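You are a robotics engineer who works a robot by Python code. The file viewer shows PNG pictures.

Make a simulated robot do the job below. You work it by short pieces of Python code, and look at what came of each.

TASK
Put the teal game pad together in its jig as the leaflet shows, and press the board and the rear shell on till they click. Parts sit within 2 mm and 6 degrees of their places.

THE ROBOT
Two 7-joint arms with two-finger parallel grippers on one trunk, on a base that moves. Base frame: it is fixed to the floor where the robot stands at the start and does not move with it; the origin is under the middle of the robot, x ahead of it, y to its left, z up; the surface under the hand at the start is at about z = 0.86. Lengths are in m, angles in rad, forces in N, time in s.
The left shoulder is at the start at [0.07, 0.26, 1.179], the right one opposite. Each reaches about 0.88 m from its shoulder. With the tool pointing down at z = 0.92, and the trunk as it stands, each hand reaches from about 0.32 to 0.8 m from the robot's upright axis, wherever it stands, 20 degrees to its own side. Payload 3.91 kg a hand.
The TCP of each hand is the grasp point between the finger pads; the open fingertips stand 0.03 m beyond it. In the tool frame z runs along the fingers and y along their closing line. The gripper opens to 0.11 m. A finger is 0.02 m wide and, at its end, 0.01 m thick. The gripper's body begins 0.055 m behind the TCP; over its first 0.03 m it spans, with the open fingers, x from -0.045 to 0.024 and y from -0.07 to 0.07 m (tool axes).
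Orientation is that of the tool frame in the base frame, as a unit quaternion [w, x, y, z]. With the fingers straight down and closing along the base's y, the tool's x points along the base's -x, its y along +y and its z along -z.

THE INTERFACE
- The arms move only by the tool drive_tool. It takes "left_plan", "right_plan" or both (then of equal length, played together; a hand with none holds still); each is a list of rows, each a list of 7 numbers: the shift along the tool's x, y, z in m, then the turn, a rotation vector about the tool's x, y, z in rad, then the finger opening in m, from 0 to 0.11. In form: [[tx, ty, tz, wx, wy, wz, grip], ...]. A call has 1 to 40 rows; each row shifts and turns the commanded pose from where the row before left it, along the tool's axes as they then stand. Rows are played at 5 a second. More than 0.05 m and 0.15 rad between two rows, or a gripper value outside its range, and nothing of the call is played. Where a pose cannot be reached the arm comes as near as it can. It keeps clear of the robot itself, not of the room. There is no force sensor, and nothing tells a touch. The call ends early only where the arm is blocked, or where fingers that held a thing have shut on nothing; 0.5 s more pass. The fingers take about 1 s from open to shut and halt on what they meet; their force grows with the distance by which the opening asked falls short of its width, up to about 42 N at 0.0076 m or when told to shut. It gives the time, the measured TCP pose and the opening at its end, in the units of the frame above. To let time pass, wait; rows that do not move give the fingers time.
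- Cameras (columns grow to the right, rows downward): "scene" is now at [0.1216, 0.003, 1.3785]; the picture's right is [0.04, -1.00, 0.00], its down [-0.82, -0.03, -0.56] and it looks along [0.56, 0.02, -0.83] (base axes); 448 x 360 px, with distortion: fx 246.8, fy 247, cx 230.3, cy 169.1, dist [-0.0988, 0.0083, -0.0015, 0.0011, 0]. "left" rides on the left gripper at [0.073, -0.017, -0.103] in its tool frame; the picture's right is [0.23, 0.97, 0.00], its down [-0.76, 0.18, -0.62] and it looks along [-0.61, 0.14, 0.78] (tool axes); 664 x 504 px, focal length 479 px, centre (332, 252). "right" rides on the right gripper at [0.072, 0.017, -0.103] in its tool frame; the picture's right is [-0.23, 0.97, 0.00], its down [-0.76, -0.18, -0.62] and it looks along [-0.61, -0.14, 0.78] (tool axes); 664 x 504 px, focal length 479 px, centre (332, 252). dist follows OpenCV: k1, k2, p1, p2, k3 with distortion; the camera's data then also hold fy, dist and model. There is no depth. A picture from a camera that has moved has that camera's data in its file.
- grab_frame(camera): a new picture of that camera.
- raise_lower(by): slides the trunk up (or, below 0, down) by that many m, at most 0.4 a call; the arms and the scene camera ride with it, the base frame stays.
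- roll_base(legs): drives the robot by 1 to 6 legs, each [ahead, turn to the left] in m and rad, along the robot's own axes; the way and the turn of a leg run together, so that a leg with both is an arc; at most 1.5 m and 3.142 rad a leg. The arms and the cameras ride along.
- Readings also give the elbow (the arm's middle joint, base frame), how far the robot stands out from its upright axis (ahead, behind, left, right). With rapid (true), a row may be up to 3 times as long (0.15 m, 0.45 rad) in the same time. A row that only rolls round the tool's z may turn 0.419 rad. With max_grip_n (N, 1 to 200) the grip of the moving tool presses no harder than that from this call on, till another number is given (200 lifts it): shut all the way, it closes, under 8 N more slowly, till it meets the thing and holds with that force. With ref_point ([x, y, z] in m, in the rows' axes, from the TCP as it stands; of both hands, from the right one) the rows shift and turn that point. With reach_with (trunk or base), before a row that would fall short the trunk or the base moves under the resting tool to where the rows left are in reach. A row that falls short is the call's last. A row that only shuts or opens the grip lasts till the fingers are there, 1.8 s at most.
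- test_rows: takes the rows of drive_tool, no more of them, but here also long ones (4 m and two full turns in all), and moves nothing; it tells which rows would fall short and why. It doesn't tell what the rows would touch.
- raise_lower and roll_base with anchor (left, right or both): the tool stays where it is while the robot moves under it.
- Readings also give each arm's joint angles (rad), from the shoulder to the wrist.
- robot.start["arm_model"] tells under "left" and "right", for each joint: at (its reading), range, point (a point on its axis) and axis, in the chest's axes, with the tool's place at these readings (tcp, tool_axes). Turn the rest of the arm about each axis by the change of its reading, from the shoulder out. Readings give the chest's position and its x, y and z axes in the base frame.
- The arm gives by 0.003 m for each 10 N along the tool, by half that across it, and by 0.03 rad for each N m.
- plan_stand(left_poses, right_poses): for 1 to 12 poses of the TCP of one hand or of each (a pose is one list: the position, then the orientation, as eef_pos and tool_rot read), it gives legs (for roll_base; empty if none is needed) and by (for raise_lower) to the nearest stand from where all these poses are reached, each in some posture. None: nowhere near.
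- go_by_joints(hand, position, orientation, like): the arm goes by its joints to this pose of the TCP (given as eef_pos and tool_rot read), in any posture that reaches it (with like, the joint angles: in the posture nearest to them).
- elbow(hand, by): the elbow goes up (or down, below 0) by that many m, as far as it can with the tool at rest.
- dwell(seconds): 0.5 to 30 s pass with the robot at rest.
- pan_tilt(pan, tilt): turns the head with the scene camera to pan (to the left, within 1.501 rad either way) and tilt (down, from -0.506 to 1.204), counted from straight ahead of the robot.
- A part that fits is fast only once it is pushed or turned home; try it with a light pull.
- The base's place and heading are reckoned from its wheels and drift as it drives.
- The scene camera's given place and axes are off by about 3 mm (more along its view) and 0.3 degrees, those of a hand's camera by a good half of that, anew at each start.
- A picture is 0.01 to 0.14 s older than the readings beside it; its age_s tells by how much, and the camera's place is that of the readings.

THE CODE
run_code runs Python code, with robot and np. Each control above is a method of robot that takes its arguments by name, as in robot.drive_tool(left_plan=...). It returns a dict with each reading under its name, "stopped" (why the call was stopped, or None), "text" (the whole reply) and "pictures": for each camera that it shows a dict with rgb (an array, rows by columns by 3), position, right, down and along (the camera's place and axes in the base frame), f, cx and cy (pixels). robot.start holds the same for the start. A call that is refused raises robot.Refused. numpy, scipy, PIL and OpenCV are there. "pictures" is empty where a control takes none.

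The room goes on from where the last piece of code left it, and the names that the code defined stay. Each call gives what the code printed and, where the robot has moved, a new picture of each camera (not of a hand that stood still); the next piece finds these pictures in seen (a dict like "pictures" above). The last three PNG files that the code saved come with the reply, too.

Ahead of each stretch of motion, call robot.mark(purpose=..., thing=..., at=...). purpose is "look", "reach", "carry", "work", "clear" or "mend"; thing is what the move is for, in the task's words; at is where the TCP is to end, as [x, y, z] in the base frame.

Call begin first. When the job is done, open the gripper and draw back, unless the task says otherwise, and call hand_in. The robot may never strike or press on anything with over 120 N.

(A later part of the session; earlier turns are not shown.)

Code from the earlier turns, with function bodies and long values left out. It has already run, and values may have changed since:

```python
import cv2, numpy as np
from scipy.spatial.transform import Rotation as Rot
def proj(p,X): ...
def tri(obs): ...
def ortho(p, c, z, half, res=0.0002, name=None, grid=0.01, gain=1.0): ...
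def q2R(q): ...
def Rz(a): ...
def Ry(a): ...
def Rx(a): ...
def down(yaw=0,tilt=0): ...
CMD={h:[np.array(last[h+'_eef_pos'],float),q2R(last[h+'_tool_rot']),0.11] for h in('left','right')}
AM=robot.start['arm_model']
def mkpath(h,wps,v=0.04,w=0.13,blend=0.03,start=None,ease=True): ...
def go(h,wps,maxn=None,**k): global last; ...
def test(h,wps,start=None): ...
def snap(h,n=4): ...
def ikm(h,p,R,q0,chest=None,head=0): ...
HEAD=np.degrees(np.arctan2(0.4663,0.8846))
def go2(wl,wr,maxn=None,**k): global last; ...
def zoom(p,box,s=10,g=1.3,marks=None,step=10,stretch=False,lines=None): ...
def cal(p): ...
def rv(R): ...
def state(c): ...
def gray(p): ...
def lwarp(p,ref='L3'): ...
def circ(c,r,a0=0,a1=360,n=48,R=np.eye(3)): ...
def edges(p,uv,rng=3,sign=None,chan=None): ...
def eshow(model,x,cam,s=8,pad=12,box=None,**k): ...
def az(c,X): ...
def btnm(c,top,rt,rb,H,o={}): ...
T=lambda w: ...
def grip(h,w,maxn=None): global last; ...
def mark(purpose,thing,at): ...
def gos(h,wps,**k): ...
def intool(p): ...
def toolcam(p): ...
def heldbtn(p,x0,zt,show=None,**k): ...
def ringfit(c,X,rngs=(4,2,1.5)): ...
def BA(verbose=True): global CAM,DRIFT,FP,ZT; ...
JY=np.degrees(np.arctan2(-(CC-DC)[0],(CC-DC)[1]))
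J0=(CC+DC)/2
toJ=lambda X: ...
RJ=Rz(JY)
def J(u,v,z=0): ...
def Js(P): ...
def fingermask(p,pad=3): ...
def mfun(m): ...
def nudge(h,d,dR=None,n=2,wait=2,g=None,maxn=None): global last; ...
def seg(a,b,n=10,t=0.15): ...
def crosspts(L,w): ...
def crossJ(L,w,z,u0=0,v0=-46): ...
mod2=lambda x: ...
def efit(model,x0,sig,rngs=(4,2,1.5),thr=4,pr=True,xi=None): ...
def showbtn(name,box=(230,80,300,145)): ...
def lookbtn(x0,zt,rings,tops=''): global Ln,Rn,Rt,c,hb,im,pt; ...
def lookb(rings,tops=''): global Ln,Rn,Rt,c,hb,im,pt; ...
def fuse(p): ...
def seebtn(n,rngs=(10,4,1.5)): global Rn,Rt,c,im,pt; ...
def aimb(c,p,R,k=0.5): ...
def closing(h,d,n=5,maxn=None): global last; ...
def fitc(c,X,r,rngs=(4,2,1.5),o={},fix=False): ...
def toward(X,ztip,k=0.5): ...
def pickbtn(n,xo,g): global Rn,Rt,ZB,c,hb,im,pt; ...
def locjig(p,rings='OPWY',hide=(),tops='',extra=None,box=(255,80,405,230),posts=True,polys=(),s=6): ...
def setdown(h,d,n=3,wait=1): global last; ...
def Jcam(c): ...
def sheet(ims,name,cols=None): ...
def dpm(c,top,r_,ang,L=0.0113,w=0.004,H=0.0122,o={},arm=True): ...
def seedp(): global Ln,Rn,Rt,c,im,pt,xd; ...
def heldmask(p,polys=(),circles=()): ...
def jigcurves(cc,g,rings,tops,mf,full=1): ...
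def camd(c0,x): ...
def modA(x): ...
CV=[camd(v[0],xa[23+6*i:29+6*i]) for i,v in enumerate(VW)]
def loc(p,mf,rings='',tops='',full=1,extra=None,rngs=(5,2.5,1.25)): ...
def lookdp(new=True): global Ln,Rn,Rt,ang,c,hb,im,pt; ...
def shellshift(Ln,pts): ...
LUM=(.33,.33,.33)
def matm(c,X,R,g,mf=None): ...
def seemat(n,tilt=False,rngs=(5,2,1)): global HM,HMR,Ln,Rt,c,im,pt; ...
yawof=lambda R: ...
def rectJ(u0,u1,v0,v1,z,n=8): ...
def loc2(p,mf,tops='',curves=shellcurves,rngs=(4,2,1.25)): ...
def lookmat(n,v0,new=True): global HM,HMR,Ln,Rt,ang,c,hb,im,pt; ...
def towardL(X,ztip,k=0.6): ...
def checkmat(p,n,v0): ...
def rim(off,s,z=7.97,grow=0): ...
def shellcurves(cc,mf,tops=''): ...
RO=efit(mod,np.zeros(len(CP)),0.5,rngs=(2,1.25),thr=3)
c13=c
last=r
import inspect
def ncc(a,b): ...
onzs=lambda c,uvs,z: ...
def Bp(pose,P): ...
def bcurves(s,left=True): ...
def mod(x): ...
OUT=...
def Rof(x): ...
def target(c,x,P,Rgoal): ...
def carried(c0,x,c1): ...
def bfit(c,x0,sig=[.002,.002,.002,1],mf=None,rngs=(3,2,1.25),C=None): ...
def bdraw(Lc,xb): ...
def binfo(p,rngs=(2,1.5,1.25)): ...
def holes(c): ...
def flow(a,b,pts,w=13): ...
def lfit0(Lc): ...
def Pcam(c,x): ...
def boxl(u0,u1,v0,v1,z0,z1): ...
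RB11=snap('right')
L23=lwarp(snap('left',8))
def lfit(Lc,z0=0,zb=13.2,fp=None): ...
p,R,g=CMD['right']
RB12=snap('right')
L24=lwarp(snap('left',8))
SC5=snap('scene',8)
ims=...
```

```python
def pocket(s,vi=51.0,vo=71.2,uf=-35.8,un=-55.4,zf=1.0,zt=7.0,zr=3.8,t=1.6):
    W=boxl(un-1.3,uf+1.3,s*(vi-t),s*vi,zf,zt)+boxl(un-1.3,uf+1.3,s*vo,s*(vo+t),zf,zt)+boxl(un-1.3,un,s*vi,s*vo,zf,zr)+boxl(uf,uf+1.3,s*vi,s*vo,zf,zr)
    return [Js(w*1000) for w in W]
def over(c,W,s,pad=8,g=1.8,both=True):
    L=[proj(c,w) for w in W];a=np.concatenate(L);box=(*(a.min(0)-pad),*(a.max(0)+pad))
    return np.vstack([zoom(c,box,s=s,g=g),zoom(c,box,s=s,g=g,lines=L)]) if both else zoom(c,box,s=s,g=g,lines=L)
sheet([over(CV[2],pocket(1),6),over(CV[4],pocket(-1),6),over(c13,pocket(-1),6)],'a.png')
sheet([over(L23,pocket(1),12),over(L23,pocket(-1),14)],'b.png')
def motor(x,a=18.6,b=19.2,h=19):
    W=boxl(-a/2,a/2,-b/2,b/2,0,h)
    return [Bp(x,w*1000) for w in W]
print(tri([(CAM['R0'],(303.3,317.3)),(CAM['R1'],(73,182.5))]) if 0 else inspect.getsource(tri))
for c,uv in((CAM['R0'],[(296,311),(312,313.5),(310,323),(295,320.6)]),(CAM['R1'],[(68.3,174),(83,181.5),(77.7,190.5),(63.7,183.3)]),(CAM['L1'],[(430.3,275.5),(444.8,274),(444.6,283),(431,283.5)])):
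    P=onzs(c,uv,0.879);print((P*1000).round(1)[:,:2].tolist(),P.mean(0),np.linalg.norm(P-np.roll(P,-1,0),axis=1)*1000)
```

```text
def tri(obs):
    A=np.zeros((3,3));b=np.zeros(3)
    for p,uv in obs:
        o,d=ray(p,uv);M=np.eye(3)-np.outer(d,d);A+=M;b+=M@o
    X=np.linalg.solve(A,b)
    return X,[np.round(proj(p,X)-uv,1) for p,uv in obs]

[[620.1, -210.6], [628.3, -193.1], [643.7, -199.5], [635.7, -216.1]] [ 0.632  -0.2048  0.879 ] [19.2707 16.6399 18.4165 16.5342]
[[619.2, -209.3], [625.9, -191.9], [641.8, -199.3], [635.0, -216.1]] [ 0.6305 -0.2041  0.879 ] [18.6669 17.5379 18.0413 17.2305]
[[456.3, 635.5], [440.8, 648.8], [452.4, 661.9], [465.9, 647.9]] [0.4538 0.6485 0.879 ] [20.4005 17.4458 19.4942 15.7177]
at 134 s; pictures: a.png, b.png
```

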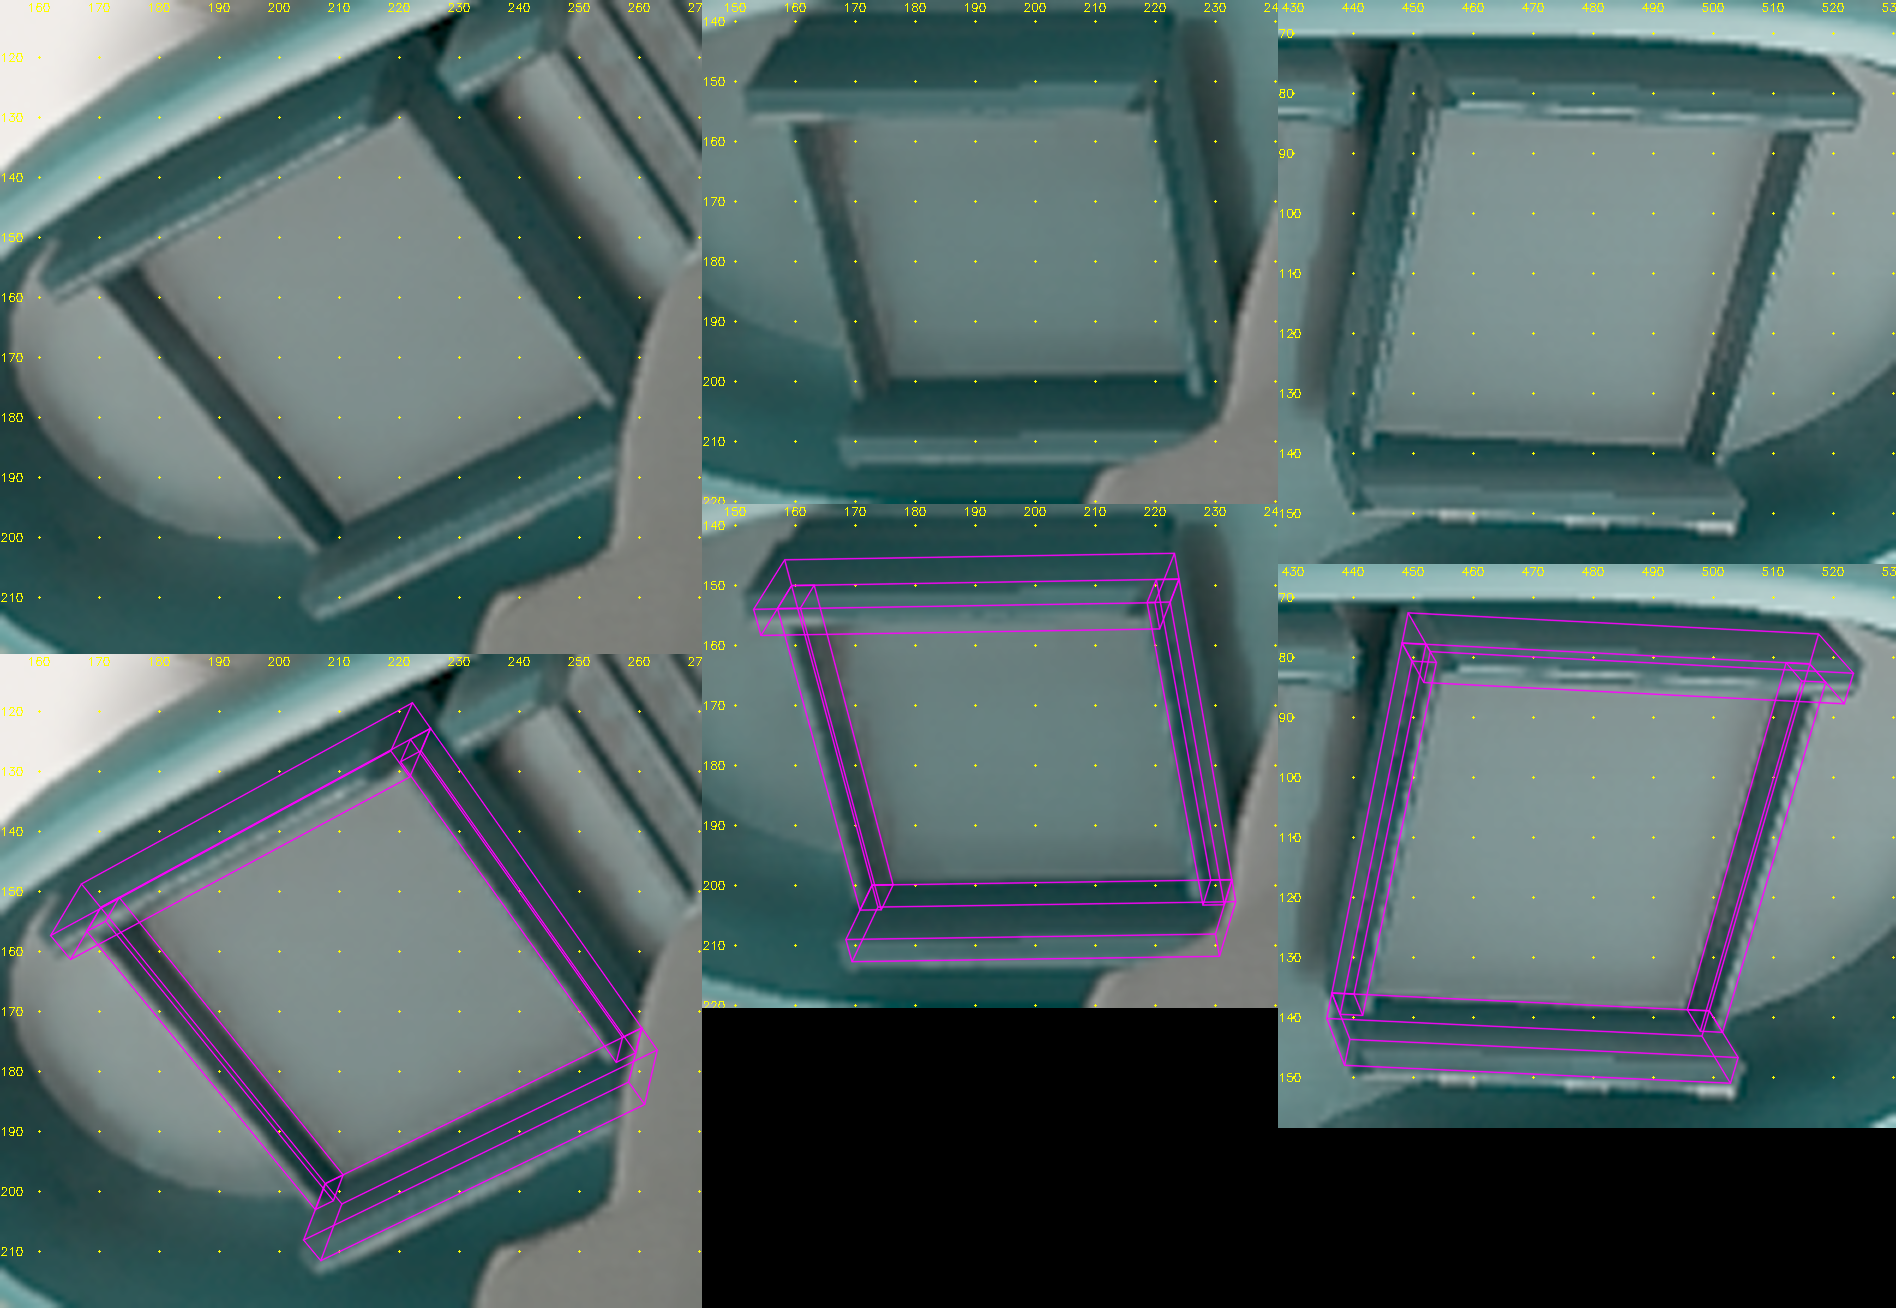

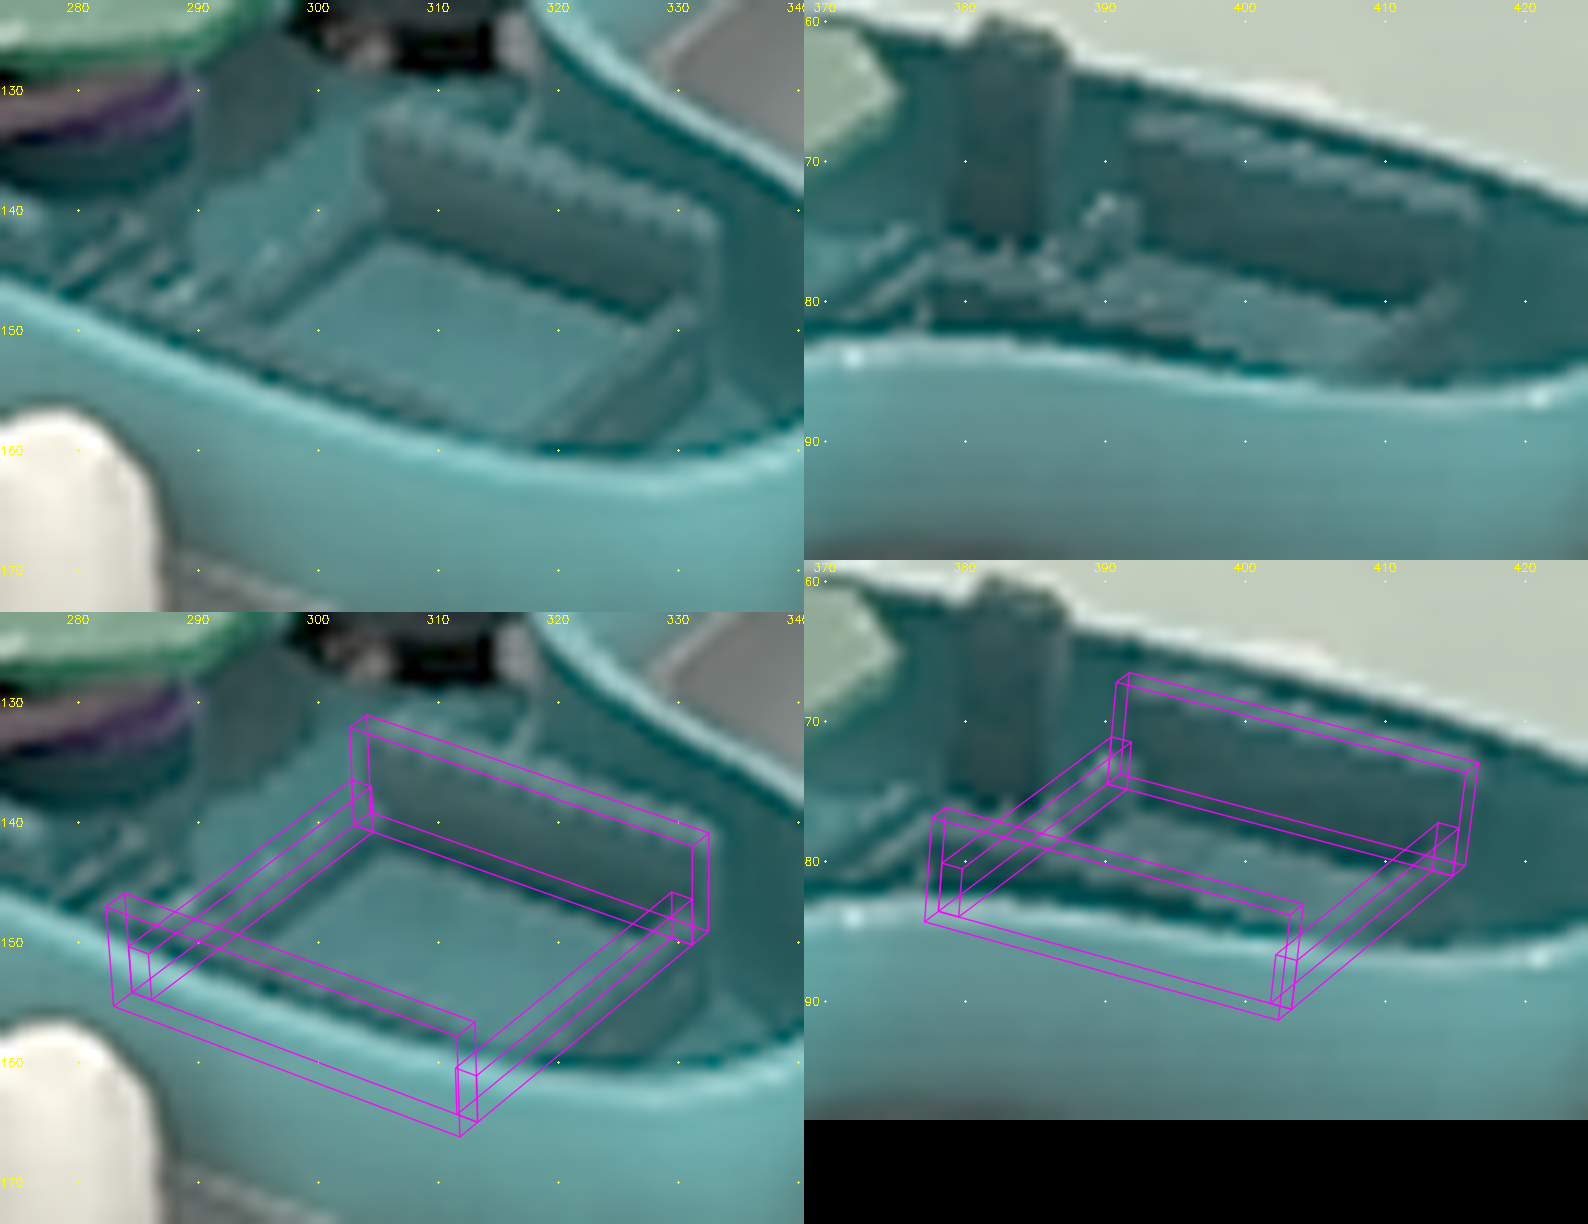

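```python
def pmod(x):
    vi,vo,un,uf,zf,zr=x;C=[]
    for c,s,wall in((CV[2],1,vi),(CV[1],1,vi),(CV[4],-1,vo),(c13,-1,vi)):
        mf=heldmask(c) if 'w' in c else None
        C+=[(c,seg(J(un,s*vi,zf),J(un,s*vo,zf),10,0.25),dict(mask=mf)),(c,seg(J(un,s*wall,zf),J(uf,s*wall,zf),10,0.2),dict(mask=mf)),(c,seg(J(uf,s*vi,zr),J(uf,s*vo,zr),10,0.25),dict(mask=mf))]
    for s,wall in((1,vi),(-1,vo)):
        C+=[(L23,seg(J(un,s*wall,zf-.3),J(uf,s*wall,zf-.3),10,0.2))]
    C+=[(L23,seg(J(uf,vi,zf-.3),J(uf,vo-6,zf-.3),8,0.15))]
    return C
PK=efit(pmod,[50.8,71.1,-55.1,-36.3,0.8,2.6],0.5,rngs=(2,1.25,1),thr=2)
for h in('left','right'): print(h,[j['range'] for j in robot.start['arm_model'][h]['joints']] if 'joints' in robot.start['arm_model'][h] else robot.start['arm_model'][h])
print({k:v for k,v in last.items() if k not in('pictures','text')})
```

```text
fit [ 50.4952  71.4425 -55.6925 -35.7737   0.1213   3.4901] sd [0.0632 0.0999 0.0509 0.1329 0.0852 0.3542] n 104 med|res| 0.14 inl 0.93
left {'at': [2.31832, 0.38799, -1.63293, 2.23646, -1.2809, 0.67509, -2.78258], 'range': [[-1.15192, 2.96706], [-0.40143, 2.56563], [-2.56563, 2.56563], [0.03491, 2.51327], [-1.46608, 1.46608], [-2.00713, 2.00713], [-3.00197, 3.00197]], 'point': [[0.0698, 0.1878, 0.0001], [0.0698, 0.2601, 0.0001], [0.1469, 0.3031, 0.0715], [0.3366, 0.3746, 0.2448], [0.3202, 0.1433, 0.2125], [0.3656, 0.1263, 0.152], [0.3657, 0.1263, 0.097]], 'axis': [[0.0, -1.0, 0.0], [-0.6799, 0.0, 0.7333], [-0.6788, -0.3783, -0.6293], [0.6613, 0.0575, -0.7479], [-0.731, 0.273, -0.6254], [0.3502, 0.9367, -0.0005], [-0.0004, 0.0007, 1.0]], 'slides': [False, False, False, False, False, False, False], 'tcp': [0.3657, 0.1262, -0.038], 'tool_axes': [[-1.0, -0.0013, -0.0004], [-0.0013, 1.0, -0.0007], [0.0004, -0.0007, -1.0]]}
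right {'at': [2.22652, 0.2913, -1.21667, 2.32007, -1.45997, 0.81367, -2.51851], 'range': [[-1.15192, 2.96706], [-0.40143, 2.56563], [-2.56563, 2.56563], [0.03491, 2.51327], [-1.46608, 1.46608], [-2.00713, 2.00713], [-3.00197, 3.00197]], 'point': [[0.0698, -0.1878, 0.0001], [0.0698, -0.2602, 0.0001], [0.156, -0.2928, 0.0664], [0.3572, -0.341, 0.2347], [0.2548, -0.1305, 0.2395], [0.3005, -0.0976, 0.1863], [0.3005, -0.0976, 0.1313]], 'axis': [[0.0, -1.0, 0.0], [0.6098, 0.0, -0.7926], [0.7592, -0.2872, 0.5841], [-0.6509, -0.3321, 0.6827], [0.5572, 0.4017, 0.7267], [-0.5845, 0.8114, -0.0004], [0.0001, -0.0004, -1.0]], 'slides': [False, False, False, False, False, False, False], 'tcp': [0.3005, -0.0976, -0.0037], 'tool_axes': [[-1.0, -0.0012, -0.0001], [-0.0012, 1.0, -0.0004], [0.0001, -0.0004, -1.0]]}
{'stopped': None, 't': 134.0, 'left_eef_pos': [0.3135, 0.4343, 0.9697], 'left_tool_rot': [0.27, 0.592, -0.438, 0.62], 'left_gripper_width': 0.1078, 'left_joint angles': [0.948, 0.96, -1.689, 1.477, 0.051, 0.972, -2.47], 'left_elbow': [-0.0242, 0.6112, 1.1748], 'right_eef_pos': [0.445, 0.2363, 0.9292], 'right_tool_rot': [0.001, 0.728, 0.686, 0.003], 'right_gripper_width': 0.0, 'right_joint angles': [1.541, -0.082, -2.033, 1.374, -1.114, 0.054, -1.122], 'right_elbow': [0.489, 0.0284, 1.2966], "right joints allow a turn about the tool's z of": [4.189, -2.094], 'trunk travel left (down, up)': [-0.829, 0.111], 'robot x, y, heading': [-0.0001, 0.0009, 0.482], 'stands out': [0.581, 0.284, 0.623, 0.323], 'chest position': [-0.0024, -0.0011, 1.3198], 'chest axes': [[0.8847, 0.4661, 0.0026], [-0.4661, 0.8847, 0.0004], [-0.0022, -0.0015, 1.0]], 'head pan, tilt': [0.0, 0.97]}
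at 134 s; pictures: none, as the robot has not moved
```

```python
qR=np.array(last['right_joint angles']);qL=np.array(last['left_joint angles'])
rng_=np.random.default_rng(0)
def best(h,p,R,q0,chest=None,head=HEAD,n=8):
    rg=np.array(AM[h]['range']);out=[]
    for i in range(n):
        s=q0 if i==0 else np.clip(q0+rng_.normal(0,0.8,7),rg[:,0]+.1,rg[:,1]-.1)
        q,e,m,j=ikm(h,p,R,s,chest,head)
        out.append((e>0.0015,-m if e<=0.0015 else e,q,e,m,j))
    o=min(out,key=lambda t:t[:2]);return o[2].round(2).tolist(),round(o[3],4),round(o[4],2),int(o[5])
ch=np.array([0,0,1.3186])
for dz in(0,-0.07,-0.14):
    for tilt in(0,15):
        print('R',dz,tilt,best('right',(0.631,-0.2045,0.90),down(-22.5,tilt),np.array([1.4,0.2,-1.8,1.7,-1.2,0,-2.7]),ch+[0,0,dz]))
    print('Rjig',dz,best('right',J(-45.7,-61,40),down(-3.2),np.array([1.4,0.2,-1.8,1.7,-1.2,0,-2.7]),ch+[0,0,dz]))
    for yaw in(50,230):
        print('L',dz,yaw,best('left',(0.4538,0.6485,0.90),down(yaw),np.array([1.4,0.2,-1.8,1.2,-1.2,0,-2.7 if yaw==50 else 0]),ch+[0,0,dz]))
    for yaw in(-3.2,176.8):
        print('Ljig',dz,yaw,best('left',J(-45.7,61,40),down(yaw),np.array([1.4,0.2,-1.8,1.7,-1.2,0,-2.7 if yaw<50 else 0]),ch+[0,0,dz]))
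```

```text
R 0 0 ([1.76, 0.87, -2.56, 1.69, -0.76, -0.0, -2.99], np.float64(0.0178), np.float64(0.01), 3)
R 0 15 ([1.72, 0.91, -2.49, 1.82, -0.81, -0.35, -2.99], np.float64(0.001), np.float64(0.01), 7)
Rjig 0 ([1.58, 0.0, -2.08, 1.73, -1.07, -0.07, -2.46], np.float64(0.0), np.float64(0.4), 5)
L 0 50 ([1.6, 0.32, -2.56, 1.02, -0.58, 0.33, -2.99], np.float64(0.0926), np.float64(0.01), 7)
L 0 230 ([1.03, 0.18, 0.06, 0.42, -0.36, -1.46, -2.59], np.float64(0.0), np.float64(0.39), 4)
Ljig 0 -3.2 ([1.88, -0.26, -2.56, 1.83, -0.65, -0.07, -2.99], np.float64(0.0829), np.float64(0.01), 3)
Ljig 0 176.8 ([1.61, 0.09, -2.14, 1.58, -1.01, 0.03, -0.62], np.float64(0.0), np.float64(0.43), 3)
R -0.07 0 ([-1.05, 2.44, 0.12, 1.81, -0.44, 0.18, -2.93], np.float64(0.0002), np.float64(0.07), 7)
R -0.07 15 ([1.78, 1.04, -2.25, 1.92, -1.11, -0.32, -2.99], np.float64(0.0003), np.float64(0.01), 7)
Rjig -0.07 ([1.78, -0.0, -2.09, 1.85, -1.02, 0.07, -2.36], np.float64(0.0), np.float64(0.4), 2)
L -0.07 50 ([1.76, 0.35, -2.56, 1.15, -0.65, 0.34, -2.99], np.float64(0.0899), np.float64(0.01), 3)
L -0.07 230 ([1.13, 0.23, 0.11, 0.43, -0.87, -1.57, -2.14], np.float64(0.0), np.float64(0.39), 4)
Ljig -0.07 -3.2 ([0.38, -0.16, -0.38, 1.82, 0.0, -2.0, -0.14], np.float64(0.059), np.float64(0.01), 6)
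Ljig -0.07 176.8 ([1.75, 0.12, -2.08, 1.69, -1.07, 0.12, -0.55], np.float64(0.0), np.float64(0.4), 5)
R -0.14 0 ([2.15, 0.96, -2.56, 1.87, -1.02, 0.14, -2.99], np.float64(0.0121), np.float64(0.01), 7)
R -0.14 15 ([2.01, 1.05, -2.29, 2.01, -1.23, -0.2, -2.94], np.float64(0.0002), np.float64(0.07), 7)
Rjig -0.14 ([1.92, 0.03, -2.0, 1.91, -1.07, 0.2, -2.32], np.float64(0.0), np.float64(0.4), 5)
L -0.14 50 ([1.9, 0.37, -2.56, 1.24, -0.71, 0.38, -2.99], np.float64(0.0893), np.float64(0.01), 3)
L -0.14 230 ([1.26, 0.24, 0.2, 0.36, -1.13, -1.7, -1.91], np.float64(0.0001), np.float64(0.3), 6)
Ljig -0.14 -3.2 ([1.91, 0.13, -2.06, 1.75, -1.08, 0.25, 2.63], np.float64(0.0), np.float64(0.37), 7)
Ljig -0.14 176.8 ([1.97, 0.09, -2.17, 1.77, -0.96, 0.29, -0.47], np.float64(0.0), np.float64(0.4), 3)
at 134 s; pictures: none, as the robot has not moved
```

```python
q0=np.array([1.6,0.4,-2.0,1.7,-1.1,0,-2.6])
def one(h,p,R,q,chest,head):
    q,e,m,j=ikm(h,p,R,q,chest,head);return '%s e%.3f m%.2f j%d'%(np.array2string(q,precision=1,separator=','),e,m,j)
for hd in(27.8,18,10,0):
    for dz in(0,-0.07):
        c_=ch+[0,0,dz];print('head',hd,'dz',dz)
        print('  mR  ',one('right',(0.631,-0.2045,0.90),down(-22.5,0),q0,c_,hd))
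        print('  mR10',one('right',(0.626,-0.2025,0.90),down(-22.5,10),q0,c_,hd))
        print('  pock',one('right',J(-45.7,-61,40),down(-3.2),q0,c_,hd))
        print('  bat ',one('right',(0.322,-0.417,0.895),down(-68),q0,c_,hd))
        print('  bat2',one('right',(0.322,-0.417,0.895),down(-248),np.r_[q0[:6],0],c_,hd))
        print('  rear',one('right',(0.565,-0.418,0.90),down(-270),np.r_[q0[:6],0.5],c_,hd))
        print('  jig ',one('right',J(-5,0,45),down(-93),np.r_[q0[:6],-1],c_,hd))
```

```text
head 27.8 dz 0
  mR   [ 1.8, 0.9,-2.6, 1.7,-0.8,-0. ,-3. ] e0.018 m0.01 j3
  mR10 [ 1.8, 0.9,-2.6, 1.8,-0.8,-0.2,-3. ] e0.003 m0.01 j7
  pock [ 1.6, 0. ,-2.1, 1.7,-1.1,-0.1,-2.5] e0.000 m0.40 j5
  bat  [ 0.4, 1.8,-1.7, 2.3,-0.2,-0.5,-3. ] e0.000 m0.04 j7
  bat2 [ 1. , 1.9,-2.2, 2.3,-0.5,-0.5, 0.2] e0.000 m0.23 j4
  rear [ 1.5, 1.5,-2.1, 1.7,-1. ,-0.1, 0.6] e0.000 m0.47 j3
  jig  [ 1.6,-0.1,-2.1, 1.4,-1.1, 0.1,-1.1] e0.000 m0.32 j2
head 27.8 dz -0.07
  mR   [ 2. , 0.9,-2.6, 1.8,-0.9, 0.1,-3. ] e0.014 m0.01 j3
  mR10 [ 1.9, 1. ,-2.4, 1.9,-1. ,-0.2,-3. ] e0.001 m0.01 j7
  pock [ 1.8, 0. ,-2. , 1.8,-1.1, 0.1,-2.4] e0.000 m0.40 j5
  bat  [ 1.4, 2.1,-2. , 2.4,-1.1,-0.4,-2.8] e0.000 m0.07 j4
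  bat2 [ 0.7, 2. ,-1.8, 2.4,-0.5,-0.4, 0.2] e0.000 m0.09 j4
  rear [ 0. , 1.7,-0.5, 1.8,-1.1, 0. , 0.7] e0.000 m0.38 j5
  jig  [ 1.7,-0.1,-2.1, 1.5,-1.1, 0.2,-1. ] e0.000 m0.33 j2
head 18 dz 0
  mR   [ 1.7, 0.6,-2.6, 1.5,-0.7, 0.1,-3. ] e0.014 m0.01 j3
  mR10 [ 1.7, 0.6,-2.5, 1.7,-0.7,-0.1,-3. ] e0.001 m0.01 j7
  pock [ 1.6,-0.2,-2. , 1.5,-1.1, 0. ,-2.6] e0.000 m0.22 j2
  bat  [ 1.2, 1.7,-2.1, 2.3,-0.8,-0.5,-2.8] e0.000 m0.19 j7
  bat2 [ 1.3, 1.7,-2.2, 2.3,-0.8,-0.5, 0.3] e0.000 m0.24 j4
  rear [ 1.5, 1.2,-2.1, 1.6,-1. ,-0. , 0.6] e0.000 m0.47 j3
  jig  [ 1.5,-0.3,-2. , 1.1,-1.1, 0.2,-1.3] e0.000 m0.09 j2
head 18 dz -0.07
  mR   [ 1.9, 0.6,-2.6, 1.7,-0.8, 0.2,-3. ] e0.011 m0.01 j3
  mR10 [ 1.9, 0.7,-2.4, 1.8,-0.9,-0.1,-3. ] e0.001 m0.01 j7
  pock [ 1.7,-0.2,-2. , 1.6,-1.1, 0.1,-2.5] e0.000 m0.23 j2
  bat  [ 1. , 1.8,-1.6, 2.4,-1.1,-0.4,-2.7] e0.000 m0.07 j4
  bat2 [ 0.8, 1.8,-1.5, 2.4,-1. ,-0.4, 0.5] e0.000 m0.08 j4
  rear [ 1.8, 1.3,-2.2, 1.7,-1.2, 0. , 0.7] e0.000 m0.31 j5
  jig  [ 1.7,-0.3,-2. , 1.3,-1.1, 0.3,-1.2] e0.000 m0.11 j2
head 10 dz 0
  mR   [ 1.7, 0.4,-2.6, 1.4,-0.7, 0.2,-3. ] e0.015 m0.01 j3
  mR10 [ 1.7, 0.4,-2.6, 1.5,-0.7, 0. ,-3. ] e0.001 m0.01 j3
  pock [ 1.6,-0.4,-2.1, 1.4,-1.1, 0.1,-2.7] e0.000 m0.05 j2
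  bat  [ 1.4, 1.5,-2.2, 2.2,-0.9,-0.5,-2.7] e0.000 m0.27 j4
  bat2 [ 1.4, 1.5,-2.1, 2.2,-1. ,-0.5, 0.4] e0.000 m0.27 j4
  rear [ 1.5, 1. ,-2.1, 1.5,-1. , 0. , 0.6] e0.000 m0.45 j5
  jig  [ 1.3,-0.4,-1.6, 0.9,-1.4,-0.2,-1.7] e0.016 m0.01 j2
head 10 dz -0.07
  mR   [ 1.9, 0.4,-2.6, 1.5,-0.7, 0.3,-3. ] e0.011 m0.01 j3
  mR10 [ 1.8, 0.4,-2.5, 1.6,-0.8, 0. ,-3. ] e0.000 m0.01 j7
  pock [ 1.7,-0.3,-2. , 1.5,-1.1, 0.2,-2.7] e0.000 m0.07 j2
  bat  [ 1.7, 1.6,-2.2, 2.4,-1.3,-0.3,-2.6] e0.000 m0.11 j4
  bat2 [ 1.7, 1.6,-2.2, 2.4,-1.3,-0.3, 0.6] e0.000 m0.11 j4
  rear [ 1.7, 1. ,-2.2, 1.6,-1.1, 0.1, 0.7] e0.000 m0.36 j5
  jig  [ 1.5,-0.4,-1.7, 1. ,-1.4,-0. ,-1.5] e0.013 m0.01 j2
head 0 dz 0
  mR   [ 1.7, 0.1,-2.6, 1.2,-0.6, 0.3,-3. ] e0.023 m0.01 j3
  mR10 [ 1.7, 0.1,-2.6, 1.3,-0.7, 0.1,-3. ] e0.007 m0.01 j3
  pock [ 1.4,-0.4,-1.8, 1.3,-1.3,-0.1,-3. ] e0.024 m0.01 j2
  bat  [ 1.5, 1.2,-2.2, 2.2,-1. ,-0.4,-2.6] e0.000 m0.35 j4
  bat2 [ 1.4, 1.2,-2. , 2.2,-1.1,-0.4, 0.5] e0.000 m0.35 j4
  rear [ 1.5, 0.7,-2.1, 1.3,-1. , 0.1, 0.6] e0.000 m0.42 j5
  jig  [ 1.2,-0.4,-1.5, 1. ,-1.3,-0.4,-1.8] e0.058 m0.01 j2
head 0 dz -0.07
  mR   [ 1.8, 0.1,-2.6, 1.3,-0.7, 0.4,-3. ] e0.016 m0.01 j3
  mR10 [ 1.8, 0.1,-2.6, 1.4,-0.7, 0.2,-3. ] e0.000 m0.01 j7
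  pock [ 1.4,-0.4,-1.6, 1.3,-1.5,-0.1,-3. ] e0.019 m0.01 j2
  bat  [ 1.7, 1.2,-2.2, 2.3,-1.2,-0.3,-2.5] e0.000 m0.20 j4
  bat2 [ 1.7, 1.2,-2.2, 2.3,-1.2,-0.3, 0.6] e0.000 m0.20 j4
  rear [ 1.7, 0.7,-2.2, 1.4,-1.1, 0.2, 0.7] e0.000 m0.39 j5
  jig  [ 1.4,-0.4,-1.6, 1.1,-1.3,-0.1,-1.6] e0.056 m0.01 j2
at 134 s; pictures: none, as the robot has not moved
```

```python
for t in(25,30,35):
    print(t,'mR  ',one('right',np.array((0.631,-0.2045,0.874))-0.03*down(-22.5,t)[:,2],down(-22.5,t),q0,ch,HEAD))
    print(t,'mRup',one('right',np.array((0.631,-0.2045,0.914))-0.05*down(-22.5,t)[:,2],down(-22.5,t),q0,ch,HEAD))
    print(t,'pock',one('right',J(-44,-61,14)-0.03*down(-3.2,t)[:,2],down(-3.2,t),q0,ch,HEAD))
qq=np.array([1.5,0.4,-2.1,1.1,-0.9,0.3,-0.6])
for t in(0,-10,-20,-30):
    print(t,'mL  ',one('left',np.array((0.4538,0.6485,0.872))-0.03*down(230,t)[:,2],down(230,t),qq,ch,HEAD))
    print(t,'pock',one('left',J(-44,61,14)-0.03*down(176.8,t)[:,2],down(176.8,t),qq,ch,HEAD))
RmR=down(-22.5,30);pmR=np.array((0.631,-0.2045,0.874))-0.03*RmR[:,2]
RpR=down(-3.2,30);ppR=J(-44,-61,14)-0.03*RpR[:,2]
p=CMD['right'][0]
test('right',[((p[0],p[1],0.96),None,None),((0.52,0.0,0.97),down(-55,16),None),(pmR-0.04*RmR[:,2],RmR,None),(pmR,RmR,None),(pmR+[-0.01,0,0.05],RmR,None),(ppR+[0,0,0.03],RpR,None),(ppR,RpR,None)])
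RmL=down(230,-20);pmL=np.array((0.4538,0.6485,0.872))-0.03*RmL[:,2]
RpL=down(176.8,-20);ppL=J(-44.5,61,12.5)-0.03*RpL[:,2]
test('left',[(pmL-0.04*RmL[:,2],RmL,None),(pmL,RmL,None),(pmL+[-0.02,-0.02,0.05],RmL,None),(ppL+[0,0,0.03],RpL,None),(ppL,RpL,None)])
print(CMD['left'])
# wall foot in the pictures
sheet([zoom(SC5,(230,130,448,260),s=8,g=1.2)],'a.png')
```

```text
25 mR   [ 1.5, 1. ,-2.2, 1.9,-1. ,-0.7,-2.9] e0.000 m0.11 j7
25 mRup [ 1.7, 1. ,-2.3, 2.1,-1.2,-0.6,-2.8] e0.000 m0.25 j7
25 pock [ 1.6,-0.3,-2.2, 1.8,-1.3,-0.3,-2. ] e0.000 m0.09 j2
30 mR   [ 1.5, 0.9,-2.2, 1.9,-1.1,-0.8,-2.8] e0.000 m0.21 j7
30 mRup [ 1.7, 0.9,-2.3, 2.1,-1.2,-0.7,-2.6] e0.000 m0.22 j5
30 pock [ 1.6,-0.4,-2.3, 1.8,-1.3,-0.3,-1.9] e0.000 m0.01 j2
35 mR   [ 1.5, 0.9,-2.2, 2. ,-1.2,-0.9,-2.7] e0.000 m0.30 j5
35 mRup [ 1.7, 0.8,-2.3, 2.1,-1.3,-0.8,-2.5] e0.000 m0.15 j5
35 pock [ 1.6,-0.4,-2.3, 1.8,-1.5,-0.4,-1.9] e0.007 m0.01 j2
0 mL   [ 1.4, 0.2,-2.6, 0.3,-0.8, 0.8,-0.6] e0.011 m0.01 j3
0 pock [ 1.6, 0.1,-2.1, 1.6,-1. , 0. ,-0.6] e0.000 m0.44 j5
-10 mL   [ 1.4, 0.3,-2.2, 0.6,-0.9, 0.3,-0.7] e0.000 m0.40 j3
-10 pock [ 1.6, 0.2,-2.1, 1.8,-0.9,-0.2,-0.6] e0.000 m0.46 j3
-20 mL   [ 1.5, 0.4,-2.2, 1. ,-0.8,-0. ,-0.5] e0.000 m0.40 j3
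-20 pock [ 1.5, 0.3,-2.1, 1.9,-0.9,-0.5,-0.6] e0.000 m0.50 j3
-30 mL   [ 1.5, 0.5,-2.2, 1.2,-0.7,-0.3,-0.4] e0.000 m0.40 j3
-30 pock [ 1.4, 0.4,-2. , 2. ,-0.8,-0.7,-0.7] e0.000 m0.54 j4
every row is in reach
every row is in reach
[array([0.317 , 0.435 , 0.9676]), array([[-0.1524, -0.8536,  0.4981],
       [-0.186 , -0.4702, -0.8627],
       [ 0.9707, -0.2241, -0.0872]]), 0.11]
at 134 s; pictures: scene, a.png
```

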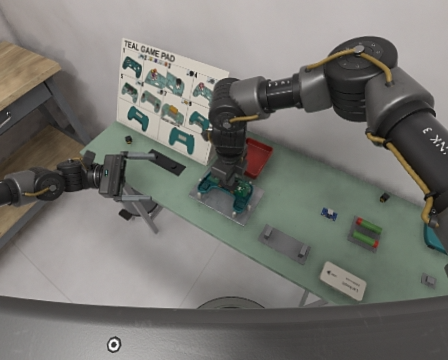

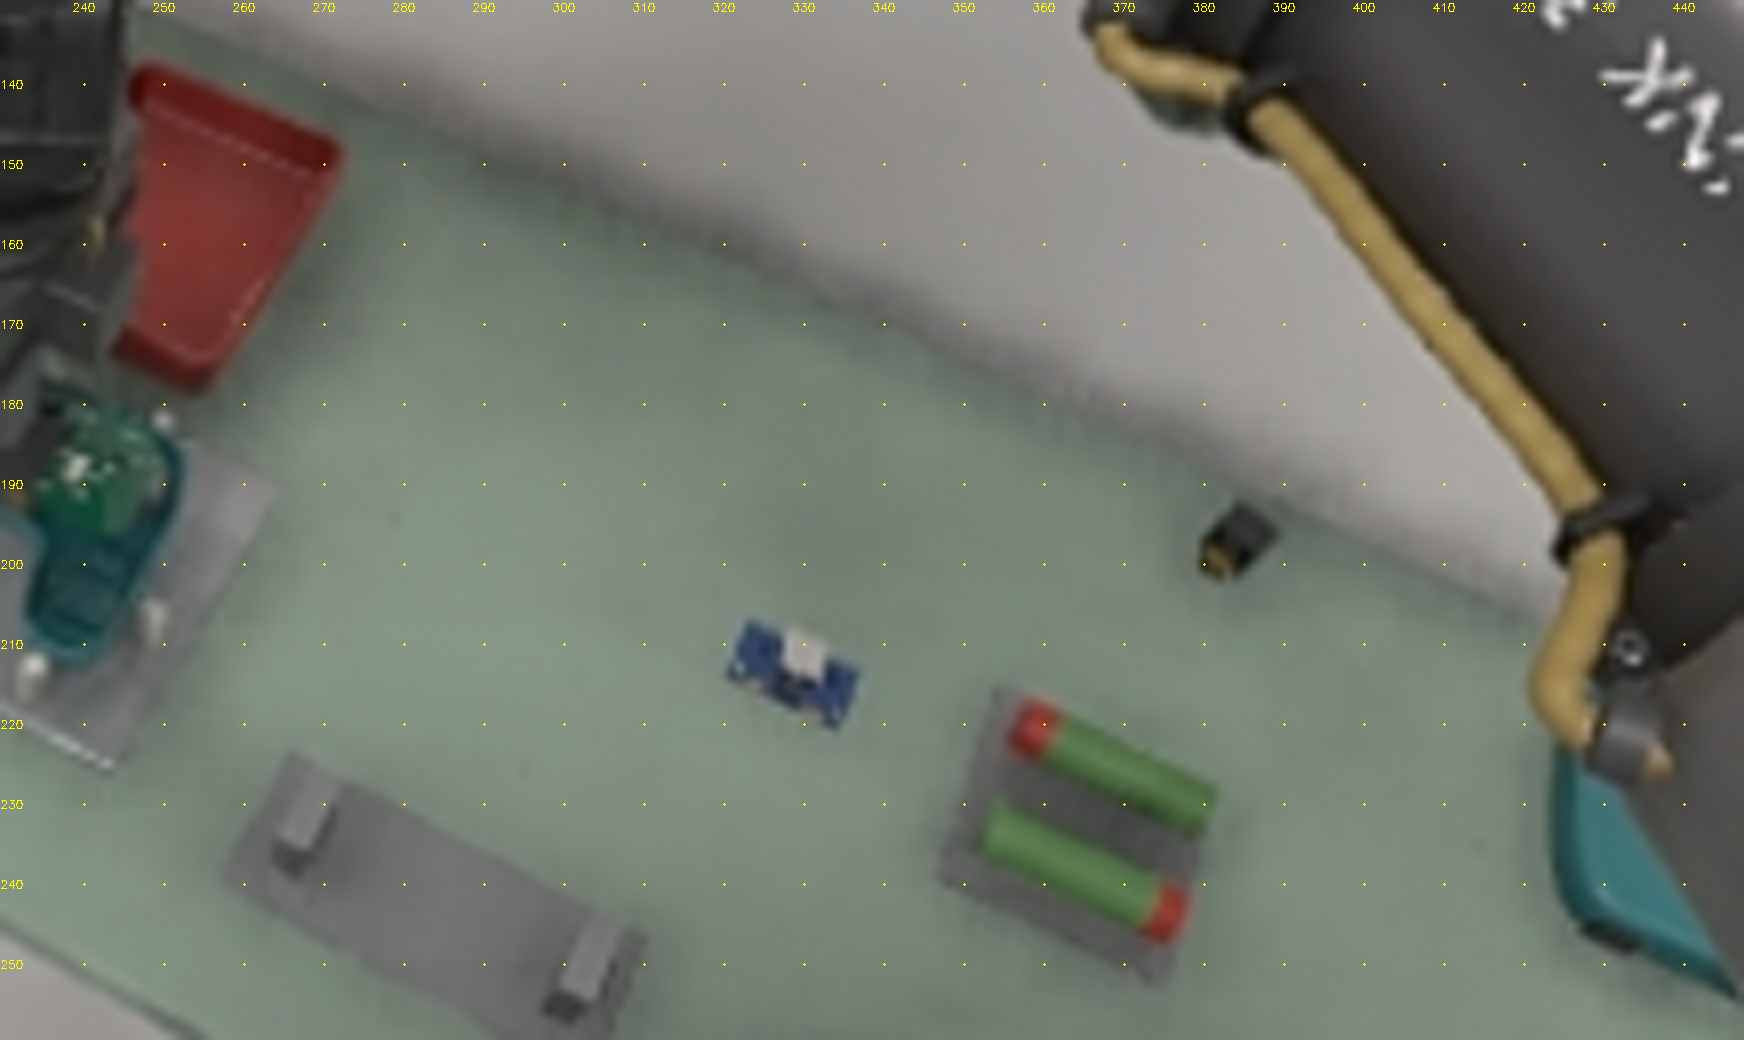

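```python
RmR=down(-22.5,27);pmR=np.array((0.632,-0.205,0.874))-0.03*RmR[:,2]
RmL=down(230,-15);pmL=np.array((0.4538,0.6485,0.872))-0.03*RmL[:,2]
def handpts(h,w=0.04):
    s=1 if h=='right' else -1
    P=[(x,y,z) for x in(-.045,.03) for y in(-.07,.07) for z in(-.055,-.11)]+[(x,y,z) for x in(-.012,.012) for y in(-w/2-.012,w/2+.012) for z in(.03,)]
    P+=[(x,y+s*0.017,z) for x in(0.05,.11) for y in(-.04,.04) for z in(-.08,-.15)]+[(.055*np.cos(a),.055*np.sin(a),z) for a in np.arange(0,6.2,.5) for z in(-.12,-.25)]
    return np.array(P)
def clear(h,wps,**k):
    path=mkpath(h,wps,**k);o=[]
    for p,R,g in path:
        Q=p+handpts(h,g)@R.T
        wall=(0.674+0.042*Q[:,1]-Q[:,0]).min()
        d=(0.49+(Q[:,1]-0.34)*0.036+(Q[:,2]-0.86)*0.577-Q[:,0])*0.866;leaf=np.maximum(d,0.34-Q[:,1]).min()
        o.append((wall,leaf,Q[:,2].min()-0.86))
    print(h,len(path),'rows; least gap to wall, leaflet, table',np.min(o,0).round(3))
p=CMD['right'][0]
wr=[((p[0],p[1],0.962),None,0.012,0.02),((0.53,0.0,0.968),down(-52,16),0.04),(pmR-0.035*RmR[:,2],RmR,0.04)]
wl=[((0.395,0.575,0.985),Rot.from_rotvec(0.8*Rot.from_matrix(RmL@CMD['left'][1].T).as_rotvec()).as_matrix()@CMD['left'][1],0.05),(pmL-0.035*RmL[:,2],RmL,0.04)]
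clear('right',wr);clear('left',wl)
t1=test('right',wr);t2=test('left',wl)
if all('every row' in t['text'] for t in(t1,t2)):
    mark('reach','motors',[float(v) for v in pmR])
    go2(wl,wr)
    RM1=snap('right');LM1=snap('left');cR1=fuse(RM1);cL1=fuse(LM1);state(cR1);state(cL1)
    sheet([over(cR1,motor([0.631,-0.2045,0.86,-22.5]),8,25),over(cL1,motor([0.4538,0.6485,0.86,50]),8,25)],'a.png')
```

```text
right 15 rows; least gap to wall, leaflet, table [0.023 0.056 0.035]
left 19 rows; least gap to wall, leaflet, table [0.187 0.042 0.043]
every row is in reach
every row is in reach
left t 138.4 pos [0.4418 0.6357 0.9334] err mm [-1.2  0.1 -1.4] rot err deg [-0.49 -0.06 -0.07] w 0.0478 q [1.361, 0.489, -1.607, 0.888, -1.161, -0.234, -0.815] chest z 1.3198 stopped None
right t 138.4 pos [ 0.6035 -0.191   0.9332] err mm [-1.2  2.7  1.3] rot err deg [ 0.12 -0.02  0.23] w 0.0409 q [1.609, 0.929, -2.243, 2.044, -1.166, -0.695, -2.721] chest z 1.3198 stopped None
tool [ 0.6029 -0.1909  0.9333] tip z 0.9066 -cmd [-1.82  2.77  1.37] [ 0.15 -0.19  0.15] yaw -22.46 z axis [ 0.4229 -0.1702 -0.8901]
tool [0.4423 0.6363 0.9332] tip z 0.9042 -cmd [-0.66  0.64 -1.58] [-0.38 -0.16  0.09] yaw -129.81 z axis [ 0.1687  0.1922 -0.9668]
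at 138 s; pictures: scene, right, left, a.png
```

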